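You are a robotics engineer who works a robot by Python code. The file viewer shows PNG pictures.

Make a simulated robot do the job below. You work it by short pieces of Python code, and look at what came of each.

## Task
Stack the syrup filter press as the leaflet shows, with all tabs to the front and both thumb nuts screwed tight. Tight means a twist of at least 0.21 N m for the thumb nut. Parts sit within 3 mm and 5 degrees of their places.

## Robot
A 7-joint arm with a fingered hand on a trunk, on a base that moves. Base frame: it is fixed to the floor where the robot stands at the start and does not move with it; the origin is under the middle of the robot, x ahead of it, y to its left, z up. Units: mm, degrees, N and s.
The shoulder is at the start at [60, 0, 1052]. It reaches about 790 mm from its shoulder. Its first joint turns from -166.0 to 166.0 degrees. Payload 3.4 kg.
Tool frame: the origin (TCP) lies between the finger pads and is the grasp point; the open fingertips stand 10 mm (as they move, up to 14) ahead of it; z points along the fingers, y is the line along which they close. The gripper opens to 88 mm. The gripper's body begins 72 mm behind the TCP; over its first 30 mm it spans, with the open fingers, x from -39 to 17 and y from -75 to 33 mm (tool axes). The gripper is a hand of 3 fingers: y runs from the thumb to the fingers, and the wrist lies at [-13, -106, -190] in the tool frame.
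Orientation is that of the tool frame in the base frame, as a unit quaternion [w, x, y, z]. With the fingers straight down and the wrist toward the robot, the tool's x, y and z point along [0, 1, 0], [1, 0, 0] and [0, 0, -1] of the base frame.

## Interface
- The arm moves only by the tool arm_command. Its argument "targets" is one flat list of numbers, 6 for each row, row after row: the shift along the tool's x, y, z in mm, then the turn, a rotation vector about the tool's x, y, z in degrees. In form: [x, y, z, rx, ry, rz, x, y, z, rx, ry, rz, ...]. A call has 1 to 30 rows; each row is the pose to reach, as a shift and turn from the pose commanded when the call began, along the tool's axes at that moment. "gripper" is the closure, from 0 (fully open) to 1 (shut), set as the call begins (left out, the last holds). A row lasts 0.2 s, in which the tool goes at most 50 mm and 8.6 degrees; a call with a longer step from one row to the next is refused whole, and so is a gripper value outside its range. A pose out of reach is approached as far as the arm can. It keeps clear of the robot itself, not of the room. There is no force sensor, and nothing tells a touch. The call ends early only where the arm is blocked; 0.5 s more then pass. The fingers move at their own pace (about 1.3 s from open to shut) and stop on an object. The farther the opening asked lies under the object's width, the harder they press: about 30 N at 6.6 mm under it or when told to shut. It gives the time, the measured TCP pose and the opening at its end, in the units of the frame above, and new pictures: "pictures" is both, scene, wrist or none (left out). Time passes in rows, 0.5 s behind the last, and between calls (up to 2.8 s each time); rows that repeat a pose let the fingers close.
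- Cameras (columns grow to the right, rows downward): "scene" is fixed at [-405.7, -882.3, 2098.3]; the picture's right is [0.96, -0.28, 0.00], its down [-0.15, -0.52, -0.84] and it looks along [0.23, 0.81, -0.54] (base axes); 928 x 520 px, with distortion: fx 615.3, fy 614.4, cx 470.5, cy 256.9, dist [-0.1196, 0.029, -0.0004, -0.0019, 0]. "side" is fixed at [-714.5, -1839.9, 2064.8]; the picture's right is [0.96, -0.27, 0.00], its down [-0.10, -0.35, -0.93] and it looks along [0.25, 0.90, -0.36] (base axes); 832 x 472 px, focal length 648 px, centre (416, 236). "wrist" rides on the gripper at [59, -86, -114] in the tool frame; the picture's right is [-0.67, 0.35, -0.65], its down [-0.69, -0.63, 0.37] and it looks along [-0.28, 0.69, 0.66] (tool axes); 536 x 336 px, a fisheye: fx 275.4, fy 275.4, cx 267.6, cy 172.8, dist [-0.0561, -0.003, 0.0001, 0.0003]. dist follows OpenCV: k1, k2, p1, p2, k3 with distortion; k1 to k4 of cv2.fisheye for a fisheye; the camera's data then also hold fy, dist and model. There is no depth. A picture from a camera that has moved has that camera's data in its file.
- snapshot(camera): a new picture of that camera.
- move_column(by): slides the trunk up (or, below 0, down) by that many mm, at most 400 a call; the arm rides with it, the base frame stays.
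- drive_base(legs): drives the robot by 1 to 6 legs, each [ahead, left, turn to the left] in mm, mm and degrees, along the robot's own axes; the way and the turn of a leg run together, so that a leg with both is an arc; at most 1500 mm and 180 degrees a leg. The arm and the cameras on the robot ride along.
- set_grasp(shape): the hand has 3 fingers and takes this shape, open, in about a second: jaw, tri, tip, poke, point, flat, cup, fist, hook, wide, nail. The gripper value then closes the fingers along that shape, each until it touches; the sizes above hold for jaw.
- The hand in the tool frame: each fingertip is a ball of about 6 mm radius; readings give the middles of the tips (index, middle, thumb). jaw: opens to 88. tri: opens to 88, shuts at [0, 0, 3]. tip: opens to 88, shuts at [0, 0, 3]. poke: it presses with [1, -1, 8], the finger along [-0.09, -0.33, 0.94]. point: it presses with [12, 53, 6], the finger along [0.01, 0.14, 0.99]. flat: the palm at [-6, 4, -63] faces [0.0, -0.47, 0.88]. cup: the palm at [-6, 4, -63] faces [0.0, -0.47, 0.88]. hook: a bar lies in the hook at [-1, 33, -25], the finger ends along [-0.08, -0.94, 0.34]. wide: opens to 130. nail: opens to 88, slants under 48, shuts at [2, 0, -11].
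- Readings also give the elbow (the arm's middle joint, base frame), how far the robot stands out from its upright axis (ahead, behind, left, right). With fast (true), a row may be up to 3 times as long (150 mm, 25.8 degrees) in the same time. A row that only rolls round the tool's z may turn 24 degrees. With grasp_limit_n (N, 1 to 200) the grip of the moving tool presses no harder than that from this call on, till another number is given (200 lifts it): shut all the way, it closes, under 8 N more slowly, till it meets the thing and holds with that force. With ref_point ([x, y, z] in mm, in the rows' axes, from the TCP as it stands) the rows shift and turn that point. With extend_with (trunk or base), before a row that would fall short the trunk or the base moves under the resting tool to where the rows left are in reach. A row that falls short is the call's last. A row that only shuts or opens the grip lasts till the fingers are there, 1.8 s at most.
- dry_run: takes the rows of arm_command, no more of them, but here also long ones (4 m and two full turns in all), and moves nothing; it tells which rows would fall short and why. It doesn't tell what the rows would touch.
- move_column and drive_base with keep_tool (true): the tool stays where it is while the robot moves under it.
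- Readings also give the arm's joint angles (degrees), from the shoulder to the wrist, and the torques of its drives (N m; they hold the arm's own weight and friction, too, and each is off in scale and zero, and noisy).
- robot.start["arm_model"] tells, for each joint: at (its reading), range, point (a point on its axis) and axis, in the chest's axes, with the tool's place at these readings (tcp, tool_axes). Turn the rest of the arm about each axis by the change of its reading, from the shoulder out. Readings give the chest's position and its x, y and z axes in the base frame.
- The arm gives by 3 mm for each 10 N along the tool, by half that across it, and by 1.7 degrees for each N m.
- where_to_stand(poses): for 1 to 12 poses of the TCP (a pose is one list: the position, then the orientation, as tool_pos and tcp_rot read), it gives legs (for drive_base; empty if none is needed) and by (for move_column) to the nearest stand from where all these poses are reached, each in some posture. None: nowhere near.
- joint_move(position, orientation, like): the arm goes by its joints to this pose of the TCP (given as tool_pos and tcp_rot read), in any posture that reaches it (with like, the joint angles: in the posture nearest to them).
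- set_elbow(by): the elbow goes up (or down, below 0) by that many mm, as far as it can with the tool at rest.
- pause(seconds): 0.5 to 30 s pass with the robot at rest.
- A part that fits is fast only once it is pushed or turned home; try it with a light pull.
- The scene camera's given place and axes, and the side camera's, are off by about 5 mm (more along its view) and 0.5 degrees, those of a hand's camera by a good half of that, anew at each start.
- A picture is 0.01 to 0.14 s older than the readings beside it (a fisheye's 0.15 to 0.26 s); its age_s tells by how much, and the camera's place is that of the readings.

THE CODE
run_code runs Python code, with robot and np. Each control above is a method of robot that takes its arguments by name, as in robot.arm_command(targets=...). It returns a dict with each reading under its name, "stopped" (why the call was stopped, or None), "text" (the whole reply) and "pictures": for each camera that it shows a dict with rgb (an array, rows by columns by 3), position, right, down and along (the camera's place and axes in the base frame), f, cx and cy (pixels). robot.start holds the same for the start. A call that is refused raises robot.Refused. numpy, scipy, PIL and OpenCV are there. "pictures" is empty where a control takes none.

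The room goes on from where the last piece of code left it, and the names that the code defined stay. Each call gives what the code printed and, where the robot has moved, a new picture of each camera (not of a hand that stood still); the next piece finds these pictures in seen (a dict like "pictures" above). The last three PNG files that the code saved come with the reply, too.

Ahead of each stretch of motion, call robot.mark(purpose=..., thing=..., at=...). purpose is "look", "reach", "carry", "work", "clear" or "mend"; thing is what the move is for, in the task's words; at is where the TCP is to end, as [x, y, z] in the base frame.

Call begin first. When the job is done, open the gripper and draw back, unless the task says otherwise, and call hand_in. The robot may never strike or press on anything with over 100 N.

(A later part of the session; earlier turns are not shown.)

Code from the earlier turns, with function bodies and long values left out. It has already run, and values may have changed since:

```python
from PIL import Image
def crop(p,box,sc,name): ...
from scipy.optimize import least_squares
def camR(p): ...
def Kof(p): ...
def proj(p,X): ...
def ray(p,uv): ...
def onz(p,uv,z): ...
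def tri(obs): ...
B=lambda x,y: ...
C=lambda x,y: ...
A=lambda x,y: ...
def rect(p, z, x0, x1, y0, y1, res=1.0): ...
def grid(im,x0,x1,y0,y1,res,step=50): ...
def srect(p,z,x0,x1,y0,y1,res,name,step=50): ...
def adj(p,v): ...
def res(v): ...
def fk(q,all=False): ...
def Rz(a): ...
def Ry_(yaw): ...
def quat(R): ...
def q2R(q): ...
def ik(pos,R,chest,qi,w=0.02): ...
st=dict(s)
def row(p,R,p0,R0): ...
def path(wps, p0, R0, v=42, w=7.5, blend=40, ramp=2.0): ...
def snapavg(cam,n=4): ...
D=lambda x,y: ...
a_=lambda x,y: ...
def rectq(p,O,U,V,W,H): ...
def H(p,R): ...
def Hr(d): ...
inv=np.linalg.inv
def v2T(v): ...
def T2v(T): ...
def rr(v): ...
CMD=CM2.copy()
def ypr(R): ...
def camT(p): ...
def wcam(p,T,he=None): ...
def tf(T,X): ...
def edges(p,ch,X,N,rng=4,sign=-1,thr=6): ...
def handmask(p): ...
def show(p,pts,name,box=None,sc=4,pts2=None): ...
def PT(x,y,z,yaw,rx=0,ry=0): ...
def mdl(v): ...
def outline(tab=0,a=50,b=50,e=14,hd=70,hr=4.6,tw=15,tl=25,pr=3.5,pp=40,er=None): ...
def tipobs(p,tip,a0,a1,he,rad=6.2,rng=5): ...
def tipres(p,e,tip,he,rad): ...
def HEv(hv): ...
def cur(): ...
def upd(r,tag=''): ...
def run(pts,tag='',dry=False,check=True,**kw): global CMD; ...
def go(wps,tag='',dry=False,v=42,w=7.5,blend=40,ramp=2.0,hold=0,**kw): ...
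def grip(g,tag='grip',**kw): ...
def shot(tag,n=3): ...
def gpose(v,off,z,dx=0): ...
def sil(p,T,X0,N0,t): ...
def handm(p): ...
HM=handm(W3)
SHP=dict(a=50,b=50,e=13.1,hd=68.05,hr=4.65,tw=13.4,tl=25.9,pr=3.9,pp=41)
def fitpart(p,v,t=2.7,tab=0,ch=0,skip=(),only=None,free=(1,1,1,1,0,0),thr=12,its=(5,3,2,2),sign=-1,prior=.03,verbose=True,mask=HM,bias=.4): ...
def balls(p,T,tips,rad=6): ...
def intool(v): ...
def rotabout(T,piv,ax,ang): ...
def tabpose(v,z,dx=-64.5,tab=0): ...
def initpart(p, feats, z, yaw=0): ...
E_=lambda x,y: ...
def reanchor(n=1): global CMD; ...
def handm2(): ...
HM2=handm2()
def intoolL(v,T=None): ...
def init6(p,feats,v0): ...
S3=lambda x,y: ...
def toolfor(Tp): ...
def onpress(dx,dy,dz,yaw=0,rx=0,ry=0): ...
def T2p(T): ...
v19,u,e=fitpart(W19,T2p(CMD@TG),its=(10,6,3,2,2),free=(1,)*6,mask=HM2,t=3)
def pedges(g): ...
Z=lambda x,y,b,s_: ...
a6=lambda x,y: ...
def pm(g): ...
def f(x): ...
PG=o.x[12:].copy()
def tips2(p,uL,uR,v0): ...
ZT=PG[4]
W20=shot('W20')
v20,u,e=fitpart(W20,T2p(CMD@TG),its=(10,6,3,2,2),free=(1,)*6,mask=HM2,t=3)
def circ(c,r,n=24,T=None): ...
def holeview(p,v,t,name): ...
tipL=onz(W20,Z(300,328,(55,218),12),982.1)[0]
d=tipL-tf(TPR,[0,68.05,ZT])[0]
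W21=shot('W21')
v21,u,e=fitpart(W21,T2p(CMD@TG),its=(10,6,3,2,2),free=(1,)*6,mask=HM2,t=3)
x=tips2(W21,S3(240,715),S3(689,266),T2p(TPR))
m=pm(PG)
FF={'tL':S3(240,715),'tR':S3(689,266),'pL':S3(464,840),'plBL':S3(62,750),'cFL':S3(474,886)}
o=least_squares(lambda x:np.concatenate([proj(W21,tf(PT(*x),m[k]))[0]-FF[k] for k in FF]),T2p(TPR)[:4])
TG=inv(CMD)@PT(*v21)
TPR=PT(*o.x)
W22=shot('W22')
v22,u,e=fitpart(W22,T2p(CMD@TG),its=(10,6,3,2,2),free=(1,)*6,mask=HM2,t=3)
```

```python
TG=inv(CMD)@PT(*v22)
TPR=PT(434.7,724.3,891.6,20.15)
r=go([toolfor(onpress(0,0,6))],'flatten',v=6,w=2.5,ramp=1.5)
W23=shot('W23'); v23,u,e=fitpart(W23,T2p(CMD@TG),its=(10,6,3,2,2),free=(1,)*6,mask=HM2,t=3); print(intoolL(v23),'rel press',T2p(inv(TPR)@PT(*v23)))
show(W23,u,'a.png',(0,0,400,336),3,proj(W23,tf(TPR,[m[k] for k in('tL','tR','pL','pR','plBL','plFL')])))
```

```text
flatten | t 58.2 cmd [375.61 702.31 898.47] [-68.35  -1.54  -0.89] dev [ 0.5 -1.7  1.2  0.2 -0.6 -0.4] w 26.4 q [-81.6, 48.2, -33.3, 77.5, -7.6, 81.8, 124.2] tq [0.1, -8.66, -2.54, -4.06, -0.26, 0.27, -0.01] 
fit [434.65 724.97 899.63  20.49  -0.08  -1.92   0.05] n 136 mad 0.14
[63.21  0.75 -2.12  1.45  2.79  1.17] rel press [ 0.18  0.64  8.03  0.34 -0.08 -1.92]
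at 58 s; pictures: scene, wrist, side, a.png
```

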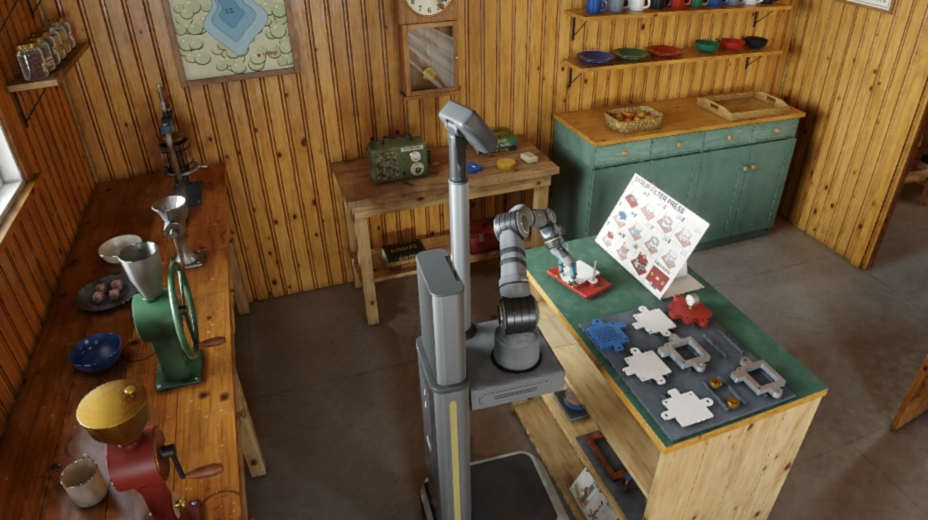

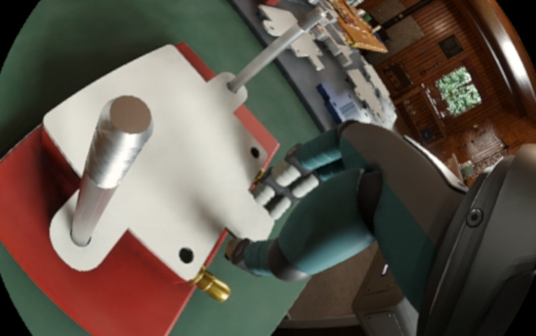

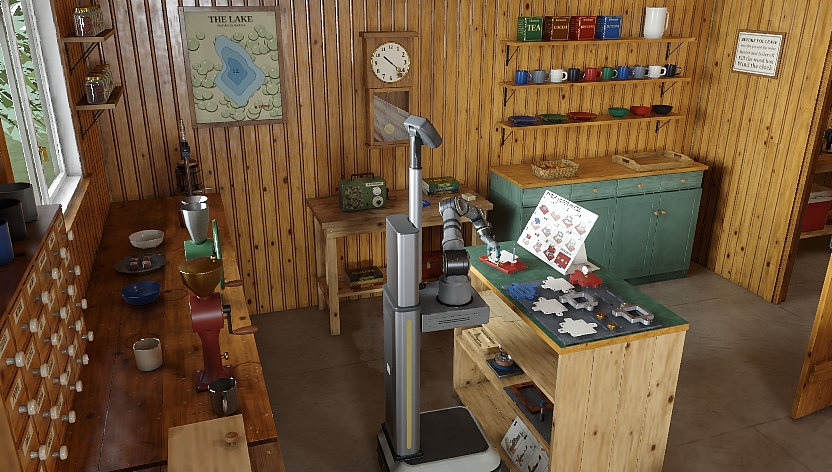

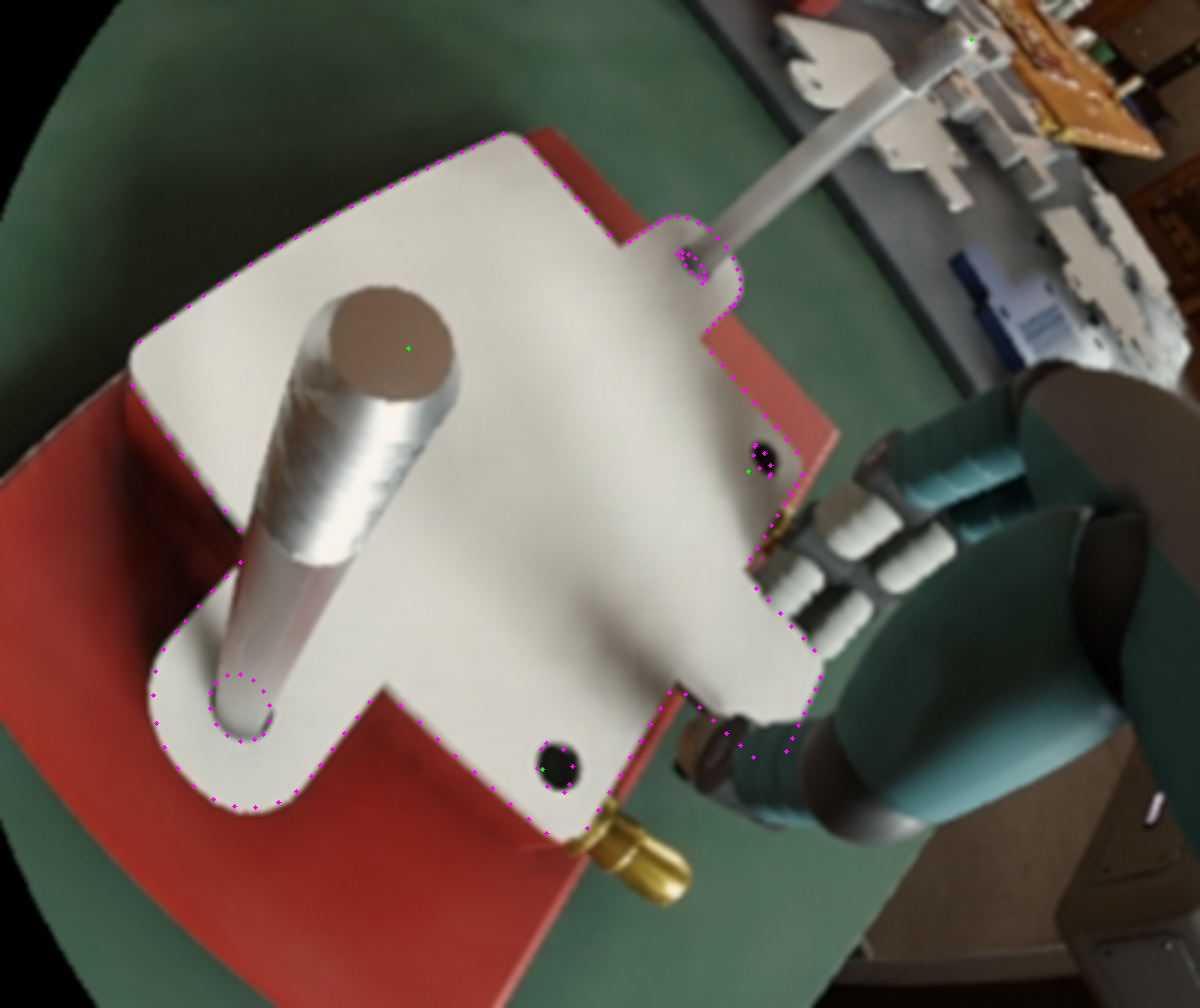

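```python
robot.mark(purpose='clear',thing='first filter paper',at=[370,700,1000])
r=grip(0.55)
W24=shot('W24'); v24,u,e=fitpart(W24,v23,its=(10,6,3,2,2),free=(1,)*6,mask=HM2,t=3)
show(W24,u,'a.png',(0,0,400,336),3)
print(tips2(W24,S3(392,344),S3(968,35),T2p(TPR)))
```

```text
grip | t 59.6 cmd [375.61 702.31 898.47] [-68.35  -1.54  -0.89] dev [ 0.6 -1.9  0.8  0.2 -0.5 -0.4] w 37.9 q [-81.5, 48.3, -33.3, 77.5, -7.6, 81.8, 124.1] tq [-0.17, -9.38, -2.94, -4.46, -0.43, 0.22, 0.04] 
[[5.2, 25.0, 2.9], [-8.9, 26.5, 3.2], [-0.1, -25.5, 3.2]]
fit [434.61 725.3  898.42  20.67   0.03   0.01   0.04] n 138 mad 0.16
[435.16 725.1  891.75  20.28]
at 60 s; pictures: scene, wrist, side, a.png
```

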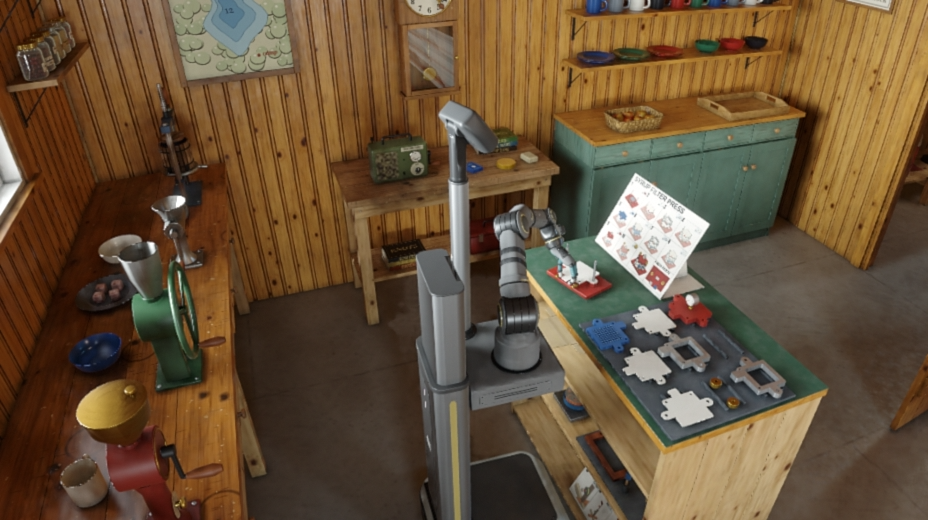

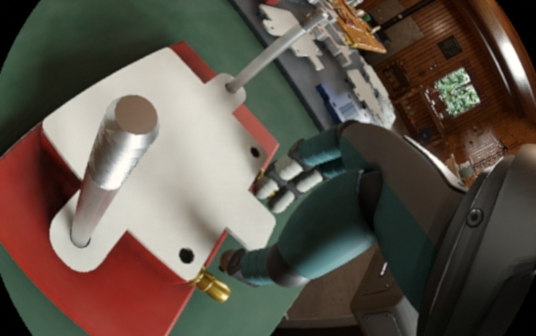

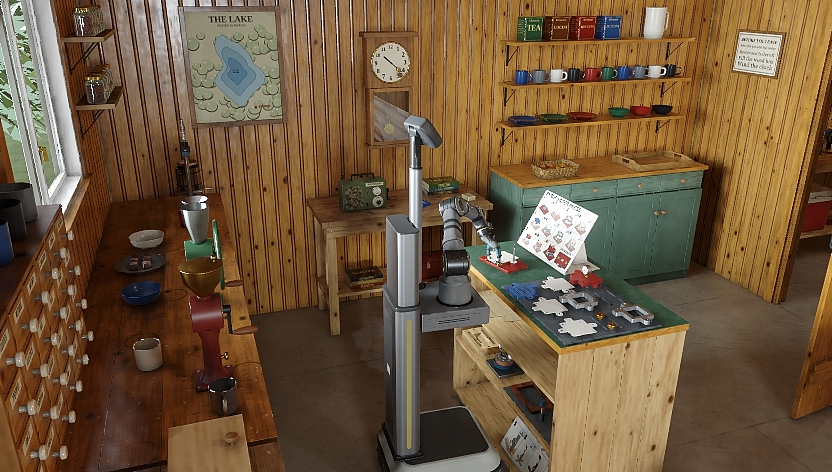

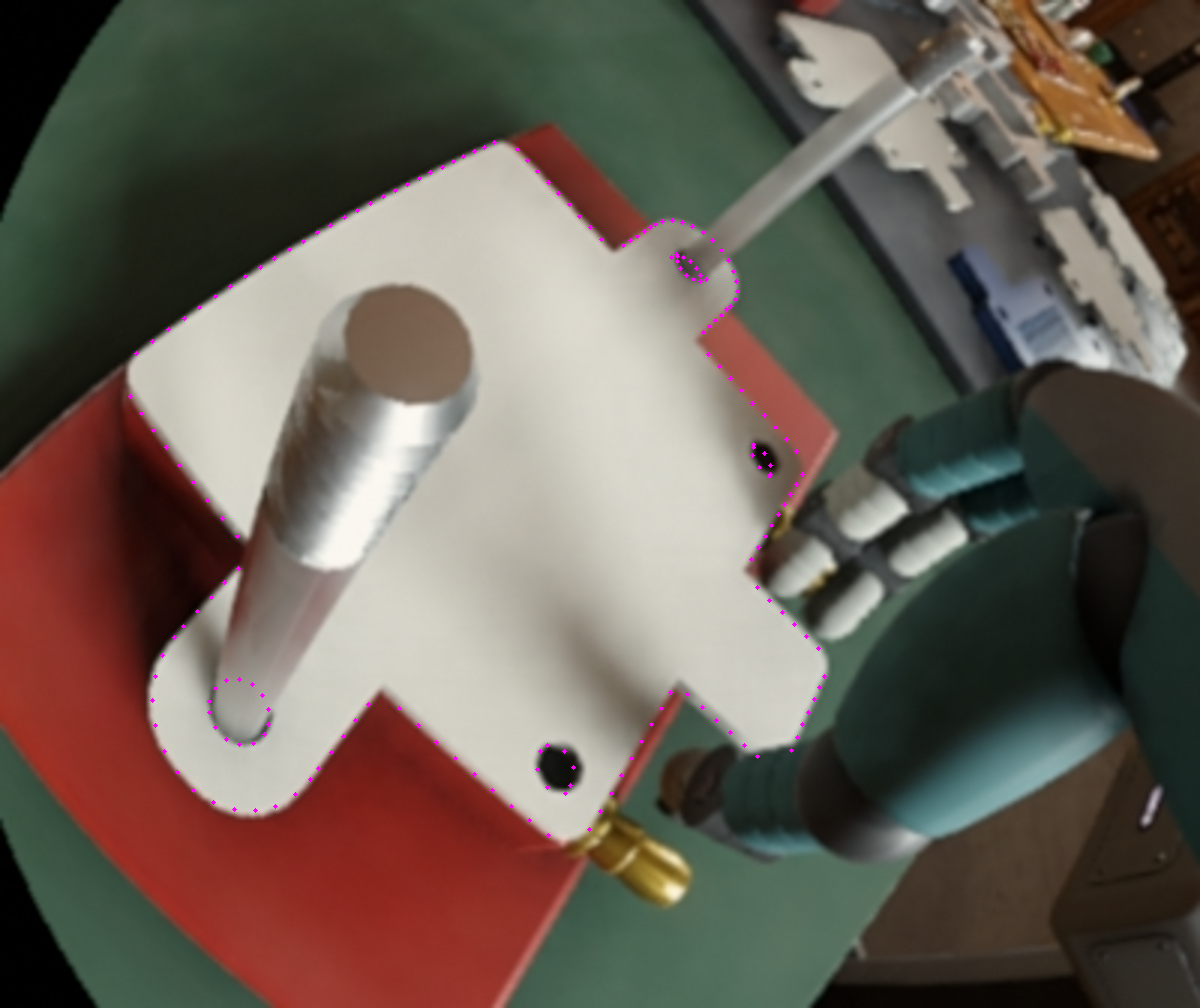

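```python
ZT=85.3; TPR=PT(434.9,725.2,895.4,20.35); STACK=[3.0]
V_P1=v24.copy()
p,R=cur()
robot.mark(purpose='reach',thing='first frame',at=[574,255,886])
r=go([(p+[-6,-2,108],Ry_(-62)),([470,500,1005],Ry_(-25)),([572,250,965],Ry_(3.4))],'preF1',blend=45)
r=upd(robot.set_grasp(shape='wide'),'wide'); print(r['fingertips'])
W25=shot('W25'); crop(W25,(0,60,400,336),3,'a.png')
srect(W25,894,480,680,140,380,0.2,'b.png',step=20)
```

```text
preF1 | t 64.2 cmd [572. 250. 965.] [3.4 0.  0. ] dev [-0.4 -6.   0.2 -0.2 -0.3 -0.2] w 38.1 q [-3.2, 24.5, -29.9, 98.3, 51.0, 34.5, -60.7] tq [-0.43, -7.92, -1.23, -5.08, 0.3, -0.22, 0.06] 
wide | t 65.1 cmd [572. 250. 965.] [3.4 0.  0. ] dev [-0.4 -5.9  0.2 -0.1 -0.4 -0.2] w 127.5 q [-3.2, 24.5, -29.9, 98.3, 51.0, 34.5, -60.7] tq [-0.05, -7.64, -1.22, -5.25, 0.35, -0.18, 0.01] 
[[5.7, 69.6, -11.4], [-9.5, 69.7, -9.9], [-1.0, -68.5, -11.2]]
at 65 s; pictures: scene, wrist, side, a.png, b.png
```

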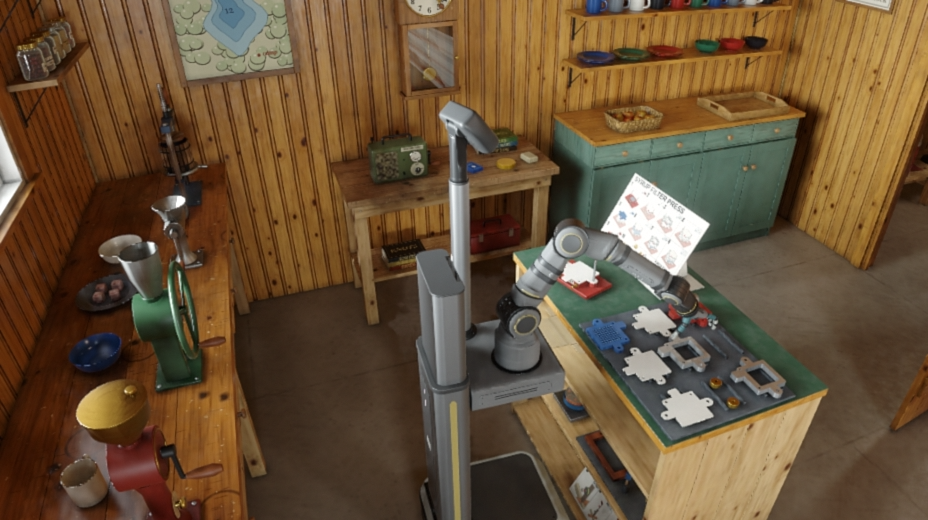

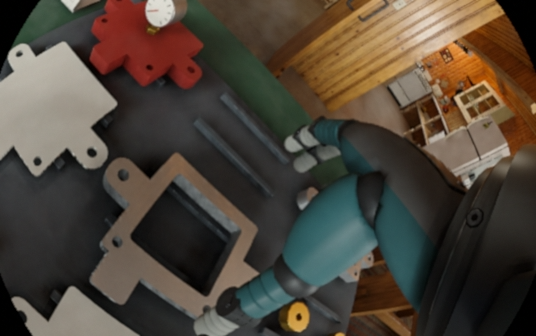

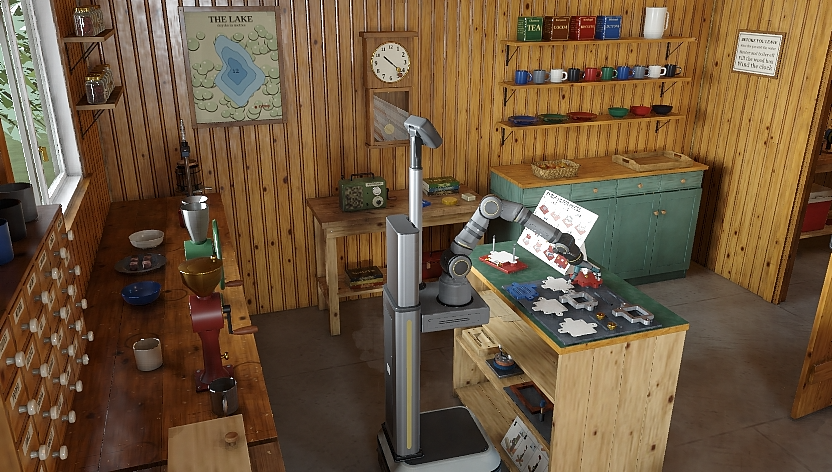

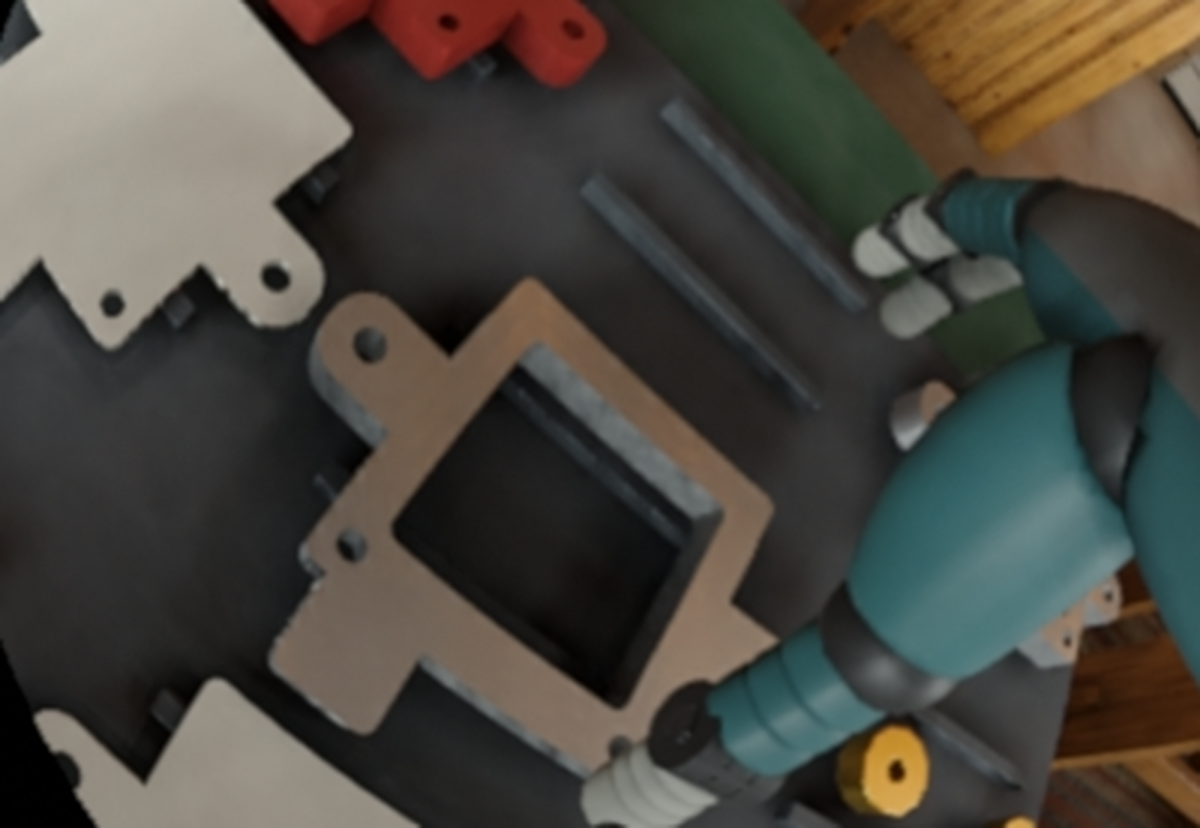

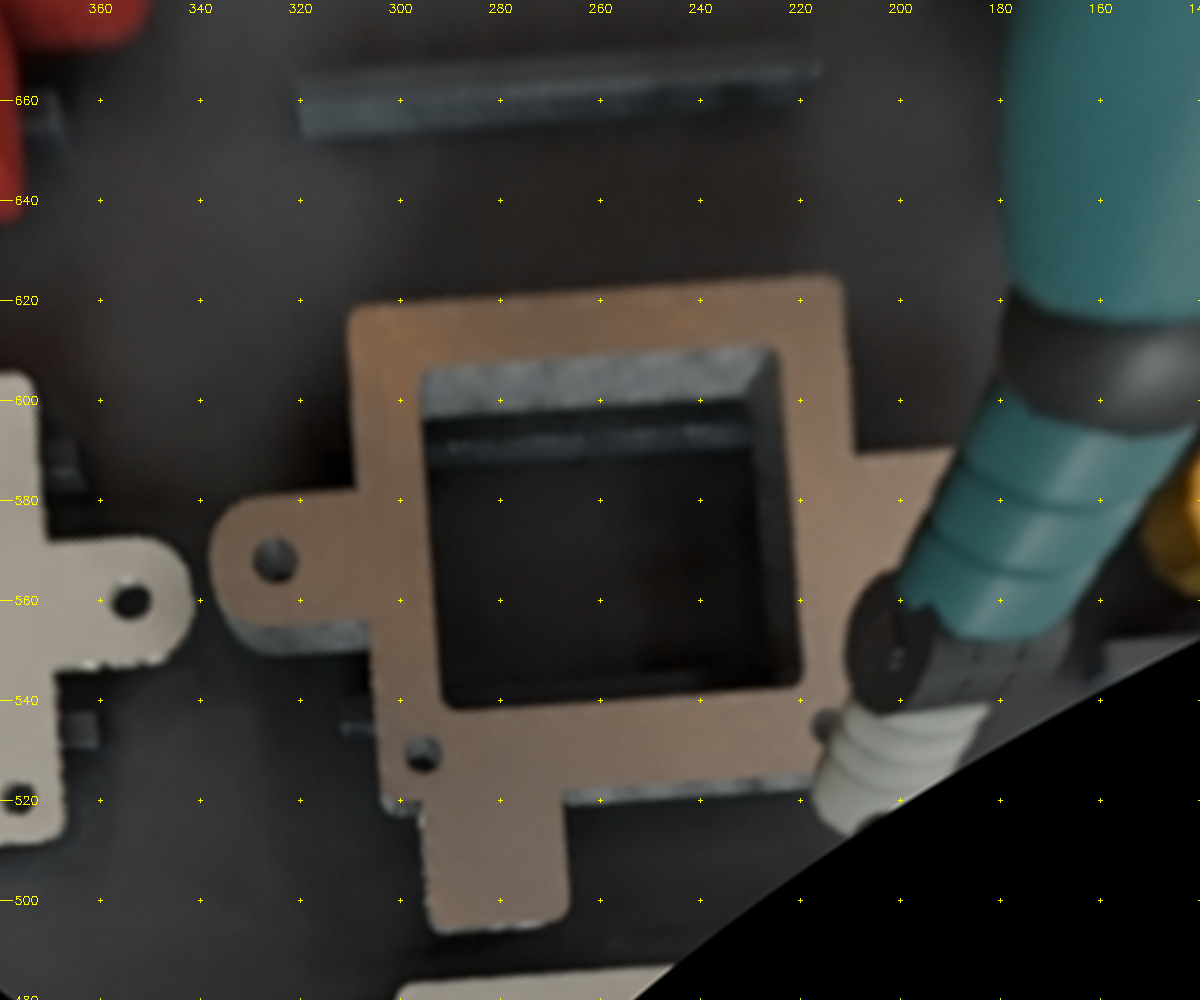

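```python
def outl(kind):
    tab={'paper':0,'cap':0,'frame':27.5,'blue':-27.5}[kind]; sh=dict(SHP)
    if kind!='paper': sh['tw']=14.0
    X,N,G=outline(tab,**sh)
    if kind=='frame':
        P=[];Nn=[];t=np.linspace(-31,31,14)
        for k in t: P+=[(38,k,0),(-34,k,0),(2+k,36,0),(2+k,-36,0)]; Nn+=[(-1,0,0),(1,0,0),(0,-1,0),(0,1,0)]
        X=np.r_[X,P];N=np.r_[N,Nn];G=np.r_[G,['win']*len(P)]
    return X,N,G
def chan(p,kind):
    im=p['rgb'].astype(float)
    return {'R':im[...,0],'RB':im[...,0]-im[...,2],'RG':im[...,0]-im[...,1],'BR':im[...,2]-im[...,0],'Y':im.mean(2)}[kind]
def fitk(p,v,kind,t,ch,free=(1,1,1,1,0,0),thr=5,its=(5,3,2,2),sign=-1,prior=.03,verbose=True,mask=HM,bias=.2,skip=(),faronly=False,only=None):
    X0,N0,G=outl(kind); v=np.r_[np.array(v,float),bias]; v0=v.copy(); fr=np.r_[np.array(free,bool),True]; c=chan(p,ch)
    def m(v): return sil(p,PT(*v[:6]),X0,N0,t)
    for rng in its:
        X,N,f_=m(v); e,n,ok=edges(p,c,X,N,rng=rng,thr=thr,sign=sign); ok&=~np.isin(G,skip)
        if only is not None: ok&=np.isin(G,only)
        if faronly: ok&=~f_
        if mask is not None: ok&=~mask[np.clip(e[:,1].round().astype(int),0,mask.shape[0]-1),np.clip(e[:,0].round().astype(int),0,mask.shape[1]-1)]
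        def f(x):
            u=v.copy(); u[fr]=x; return np.r_[(((proj(p,m(u)[0])-e)*n).sum(1)+u[6])[ok],(u-v0)[:6]*prior,(u[6]-bias)*3]
        o=least_squares(f,v[fr],loss='cauchy',f_scale=.3 if rng<3 else 1); v[fr]=o.x
    if verbose: print('fit',kind,v,'n',ok.sum(),'mad',np.round(np.median(np.abs(o.fun[:ok.sum()])),2))
    return v[:6],proj(p,m(v)[0]),e[ok]
vF,u,e=fitk(W25,[572.5,257.5,893,3.6,0,0],'frame',0,'RB',thr=2.5)
vF_,u_,e_=fitk(W25,vF,'frame',0,'R',faronly=True,thr=8)
# thickness: bottom edge of the back window wall and of the left ear
Tq=PT(*vF)
for t in(14,15,16,17,18,19,20):
    X=tf(Tq,[(38,k,-t) for k in np.linspace(-25,25,10)]+[(-13.1,k,-t) for k in np.linspace(54,68,5)]); N=np.tile(-Tq[:3,0],(15,1))
    ee,n,ok=edges(W25,chan(W25,'Y'),X,N,rng=3,thr=4); d=((proj(W25,X)-ee)*n).sum(1); print(t,np.median(d[:10]).round(2),np.median(d[10:]).round(2))
show(W25,u,'a.png',(60,130,300,330),5,e)
vA,u,e=fitpart(W25,[565,430,879,5,0,0],its=(8,5,3,2,2),t=3)
```

```text
fit frame [573.54 257.41 891.78   3.93   0.     0.     0.38] n 195 mad 0.22
fit frame [573.6  257.5  891.77   3.98   0.     0.     0.21] n 118 mad 0.15
14 -2.39 -1.22
15 -1.93 -0.79
16 -1.32 -0.37
17 -0.76 0.04
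18 -0.19 0.45
19 0.39 0.86
20 0.95 1.27
fit [561.19 426.18 880.31   3.95   0.     0.     0.2 ] n 154 mad 0.15
at 65 s; pictures: a.png
```

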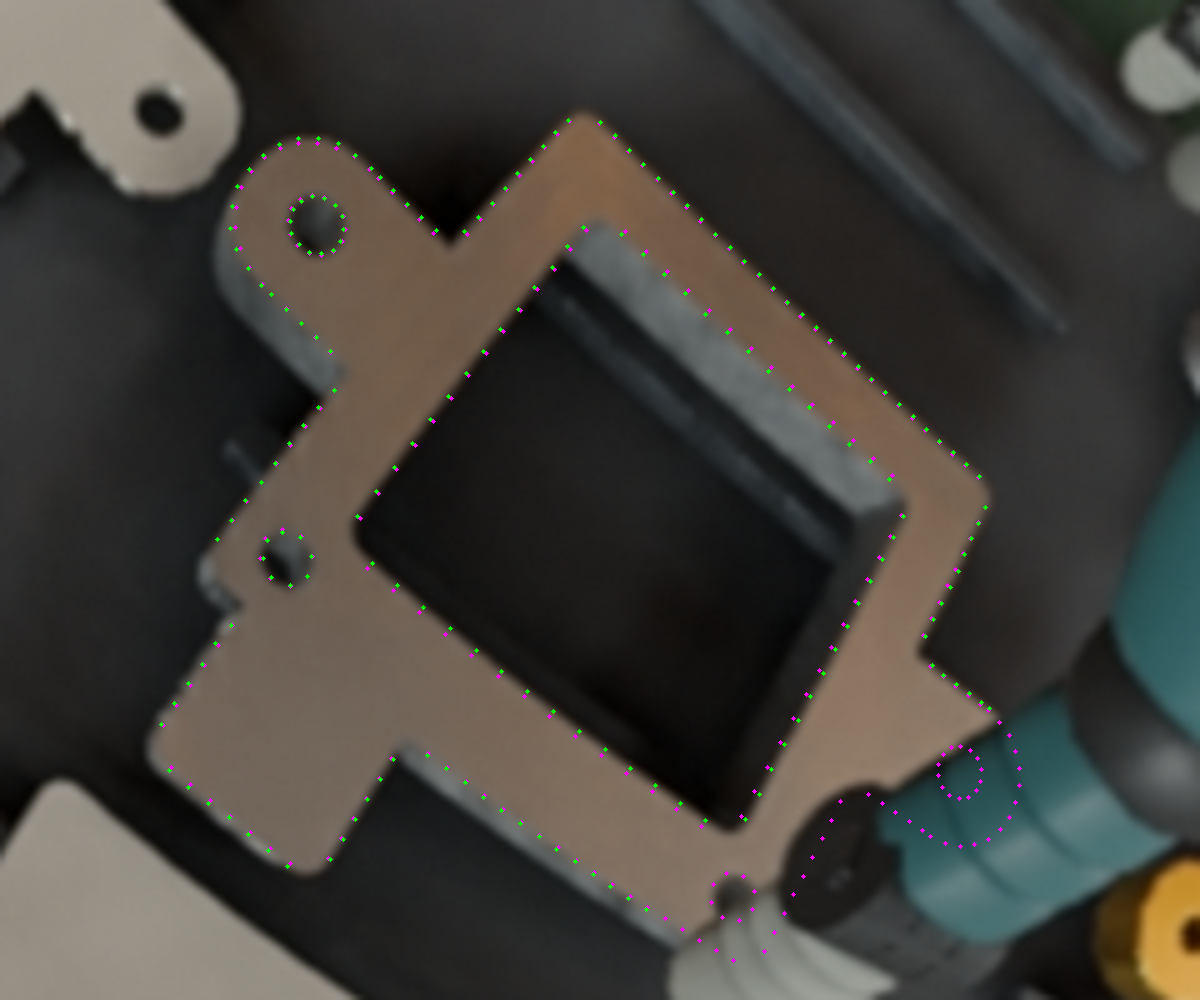

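```python
pg,Rg=gpose(vF,2,883.0,dx=1.0)
r=go([([pg[0],pg[1],915],Rg),(pg,Rg)],'atF1',v=22,ramp=2.5,gripper=0.11,blend=15); print(r['fingertips'])
W26=shot('W26',2); v26,u,e=fitk(W26,vF,'frame',0,'RB',thr=2.5,its=(8,5,3,2,2)); print(intool(v26))
show(W26,u,'a.png',(100,100,400,336),4,balls(W26,CMD,st['fingertips']))
```

```text
atF1 | t 67.1 cmd [574.4  259.48 883.  ] [3.93 0.   0.  ] dev [-2.4 -2.   0.4 -0.2 -0.3 -0.3] w 113.4 q [4.3, 31.5, -18.7, 102.7, 66.1, 24.4, -77.9] tq [0.34, -7.93, -0.87, -5.24, 0.32, -0.05, -0.03] 
[[4.4, 60.9, -5.6], [-8.9, 61.5, -4.7], [-0.6, -61.9, -5.6]]
fit frame [575.49 253.96 891.41   3.88   0.     0.     0.29] n 162 mad 0.37
[-5.58  0.71 -8.41  0.    0.    0.04]
at 67 s; pictures: scene, wrist, side, a.png
```

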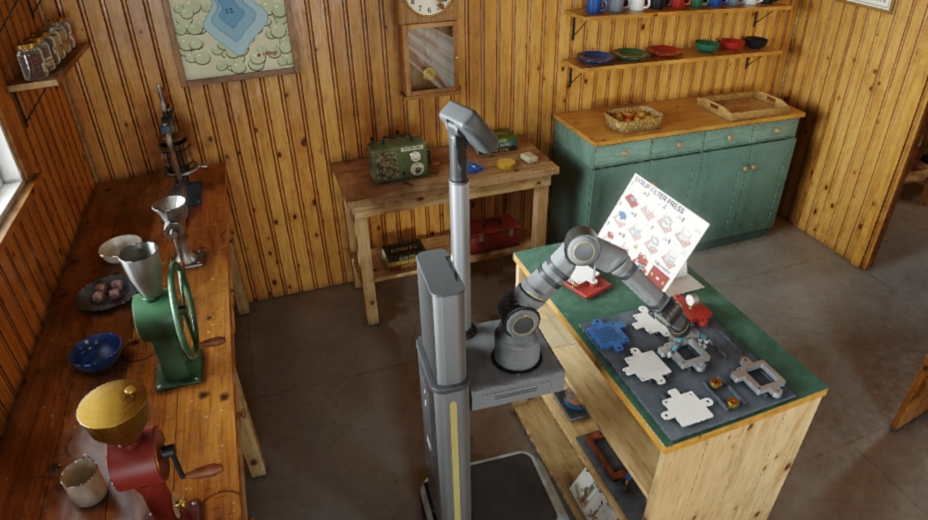

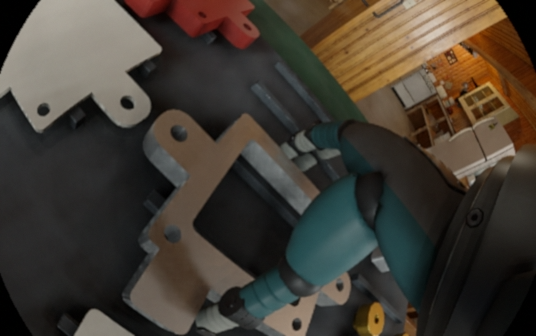

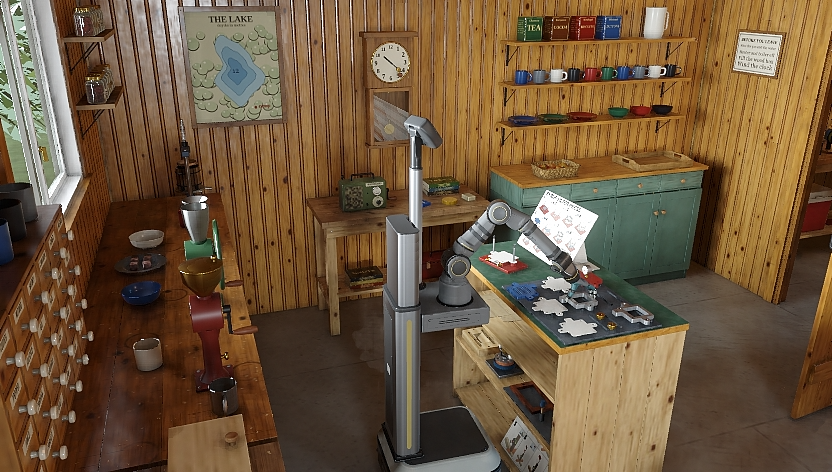

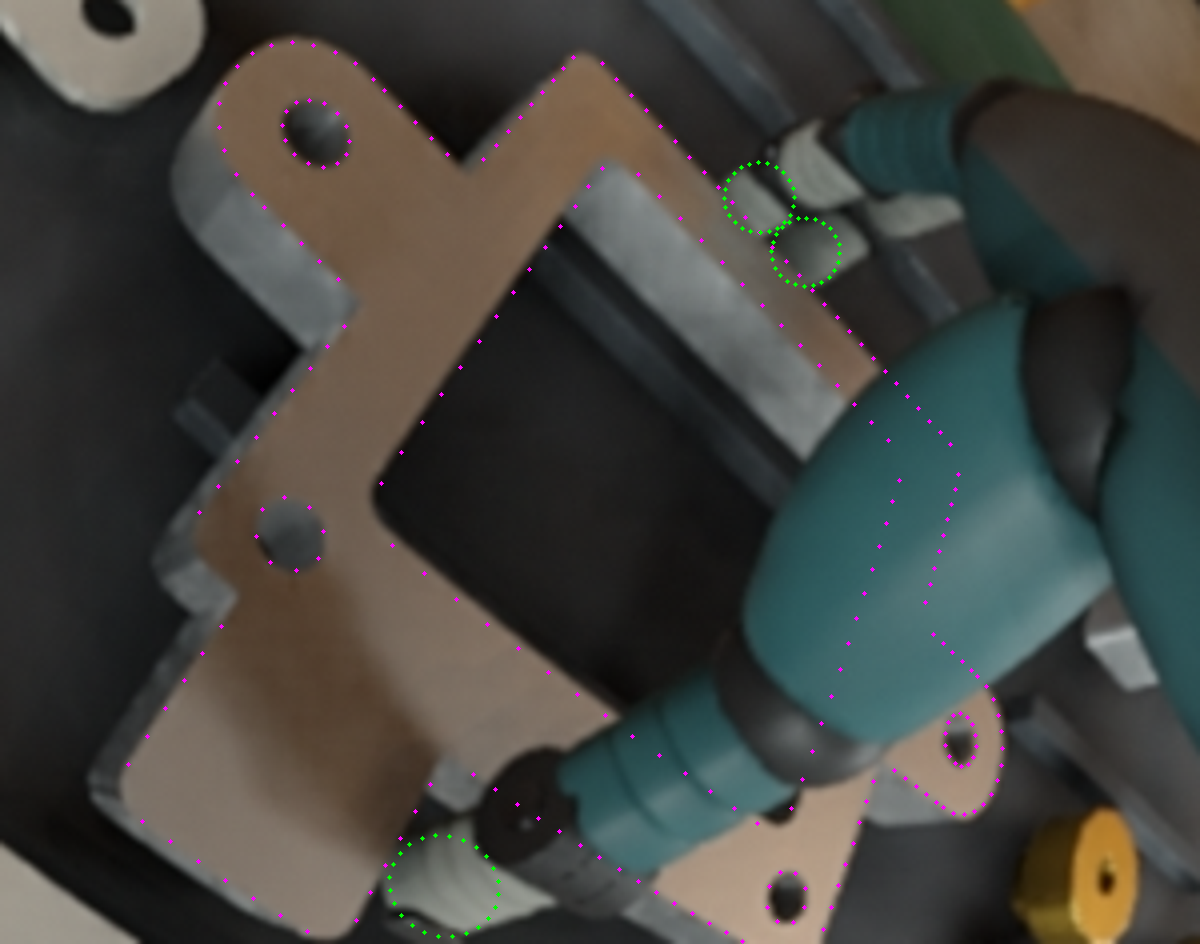

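```python
r=grip(0.33,grasp_limit_n=14)
W27=shot('W27',2); v27,u,e=fitk(W27,v26,'frame',0,'RB',thr=2.5,its=(8,5,3,2,2),free=(1,)*6); print(intool(v27))
robot.mark(purpose='carry',thing='first frame',at=[435,725,906])
p,R=cur()
r=go([(p+[0,0,14],R)],'liftF1',v=6,ramp=1.5); print(r['fingertips'])
W28=shot('W28',2); v28,u,e=fitk(W28,v27+np.array([0,0,11,0,0,0]),'frame',0,'RB',thr=2.5,its=(10,6,3,2,2),free=(1,)*6); print(intool(v28))
show(W28,u,'a.png',(100,100,400,336),4,balls(W28,CMD,st['fingertips']))
```

```text
grip | t 68.6 cmd [574.4  259.48 883.  ] [3.93 0.   0.  ] dev [-1.4 -2.3  3.2 -0.1 -0.9 -0.1] w 96.1 q [4.7, 31.2, -18.3, 102.9, 66.8, 24.3, -78.6] tq [-0.22, -6.32, -0.92, -2.55, -0.24, 0.12, 0.04] 
[[5.6, 54.5, -0.2], [-9.3, 52.2, 1.2], [-0.5, -56.1, -1.1]]
fit frame [572.11 254.51 888.86   3.95   0.04   1.32   0.45] n 161 mad 0.34
[-4.8  -2.63 -5.86  1.32  0.04 -0.02]
liftF1 | t 70.0 cmd [574.4  259.48 897.  ] [3.93 0.   0.  ] dev [-1.4 -1.2  5.3 -0.1 -0.8 -0.1] w 89.0 q [2.8, 29.6, -20.4, 102.6, 63.2, 25.6, -74.5] tq [0.22, -6.52, -0.17, -3.36, 0.13, -0.06, 0.01] 
[[4.7, 36.8, 6.2], [-9.2, 47.2, 2.3], [-0.4, -46.6, 0.8]]
fit frame [580.7  254.77 892.67   3.7    0.01   6.05   0.34] n 158 mad 0.28
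[-5.13  5.96  4.33  6.05  0.02  0.23]
at 70 s; pictures: scene, wrist, side, a.png
```

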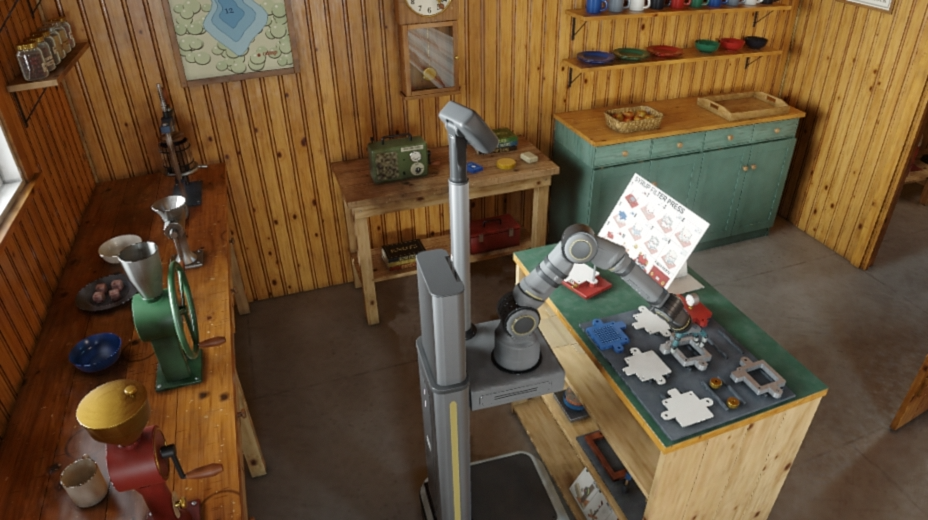

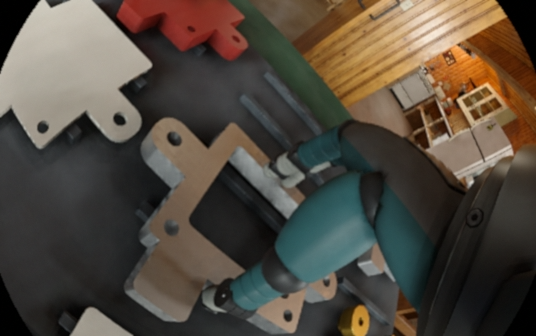

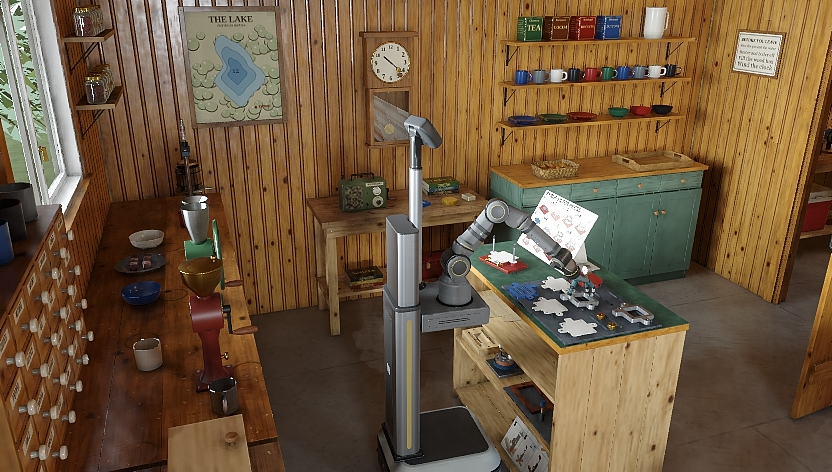

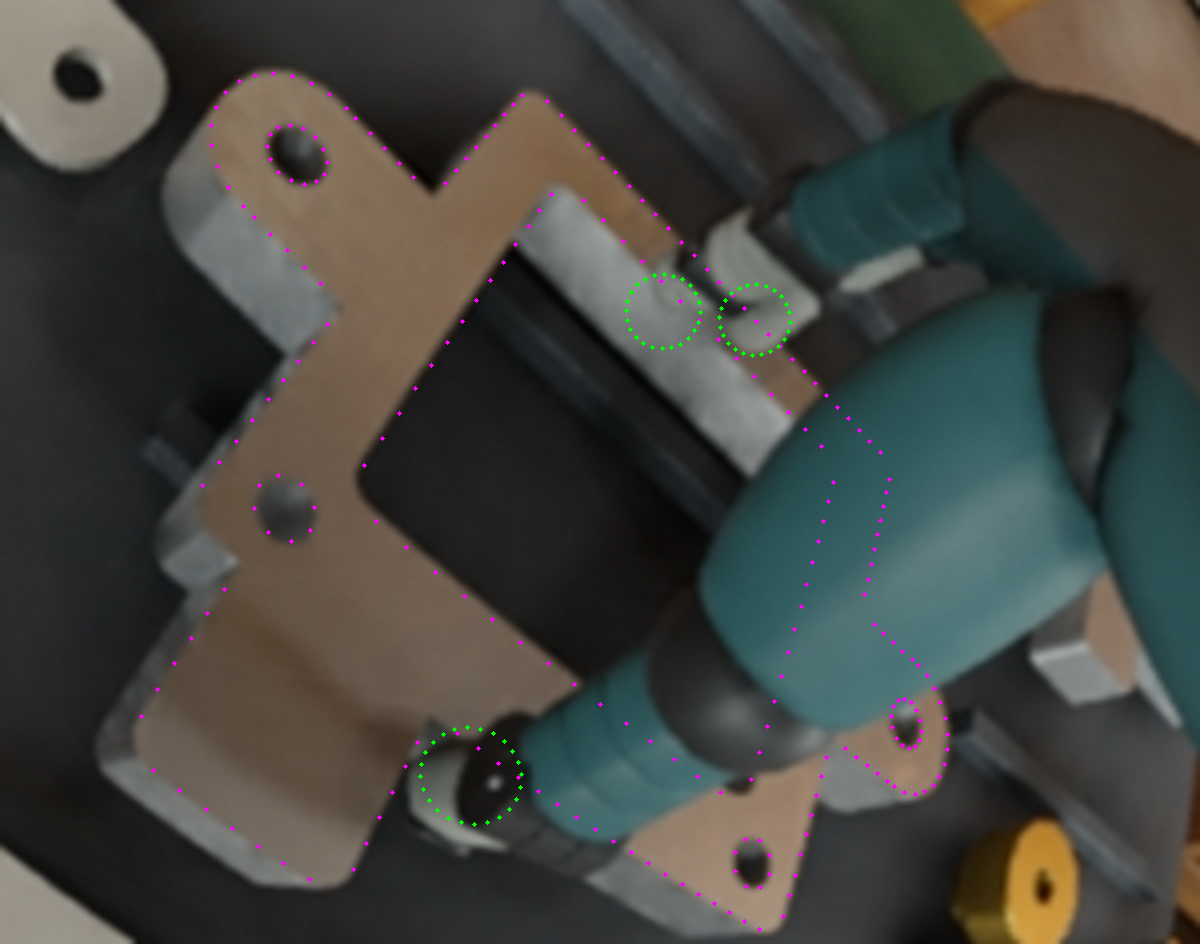

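```python
robot.mark(purpose='mend',thing='first frame',at=[538,255,887])
Tp=PT(*v28); piv=tf(Tp,[30,0,-16])[0]; ax=Tp[:3,1]
r=go([rotabout(CMD,piv,ax,-5)],'laydown',w=2.5,ramp=1.2)
r=grip(0.15,grasp_limit_n=200)
p,R=cur()
r=go([([p[0]-4,p[1],925],Ry_(3.8)),([540,256,925],Ry_(3.8))],'overWall',v=25,blend=15)
r=upd(robot.set_grasp(shape='jaw'),'jaw')
W29=shot('W29'); v29,u,e=fitk(W29,[580,255,891.5,3.7,0,0],'frame',0,'RB',thr=2.5,its=(12,8,5,3,2,2))
show(W29,u,'a.png',(60,60,400,336),3.5,balls(W29,CMD,st['fingertips']))
```

```text
laydown | t 71.4 cmd [572.49 259.35 893.94] [ 3.93 -5.   -0.02] dev [-2.4  0.4  0.7  0.1 -0.3 -0.4] w 85.8 q [10.0, 27.8, -12.5, 107.4, 78.3, 21.4, -92.4] tq [-0.02, -8.11, -0.26, -4.59, 0.28, 0.13, 0.02] 
grip | t 72.6 cmd [572.49 259.35 893.94] [ 3.93 -5.   -0.02] dev [-2.3  0.4  0.4  0.2 -0.3 -0.2] w 111.4 q [10.0, 27.9, -12.5, 107.3, 78.2, 21.5, -92.2] tq [-0.12, -7.99, -0.4, -4.86, 0.27, 0.05, 0.0] 
[[6.6, 59.8, -4.7], [-8.4, 62.3, -4.0], [-0.7, -62.4, -4.7]]
overWall | t 74.1 cmd [540. 256. 925.] [3.8 0.  0. ] dev [ 0.2 -1.6 -1.1  0.3 -0.6  0. ] w 110.9 q [3.1, 20.9, -21.5, 110.0, 58.8, 26.5, -73.3] tq [-0.32, -7.28, -0.83, -4.88, 0.2, -0.07, 0.05] 
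jaw | t 75.0 cmd [540. 256. 925.] [3.8 0.  0. ] dev [ 0.1 -1.5 -1.4  0.2 -0.5  0. ] w 83.3 q [3.1, 21.0, -21.5, 110.0, 58.7, 26.6, -73.2] tq [-0.2, -7.21, -0.59, -5.15, 0.28, -0.08, 0.02] 
fit frame [591.58 254.77 891.64   3.32   0.     0.     0.21] n 158 mad 0.27
at 75 s; pictures: scene, wrist, side, a.png
```

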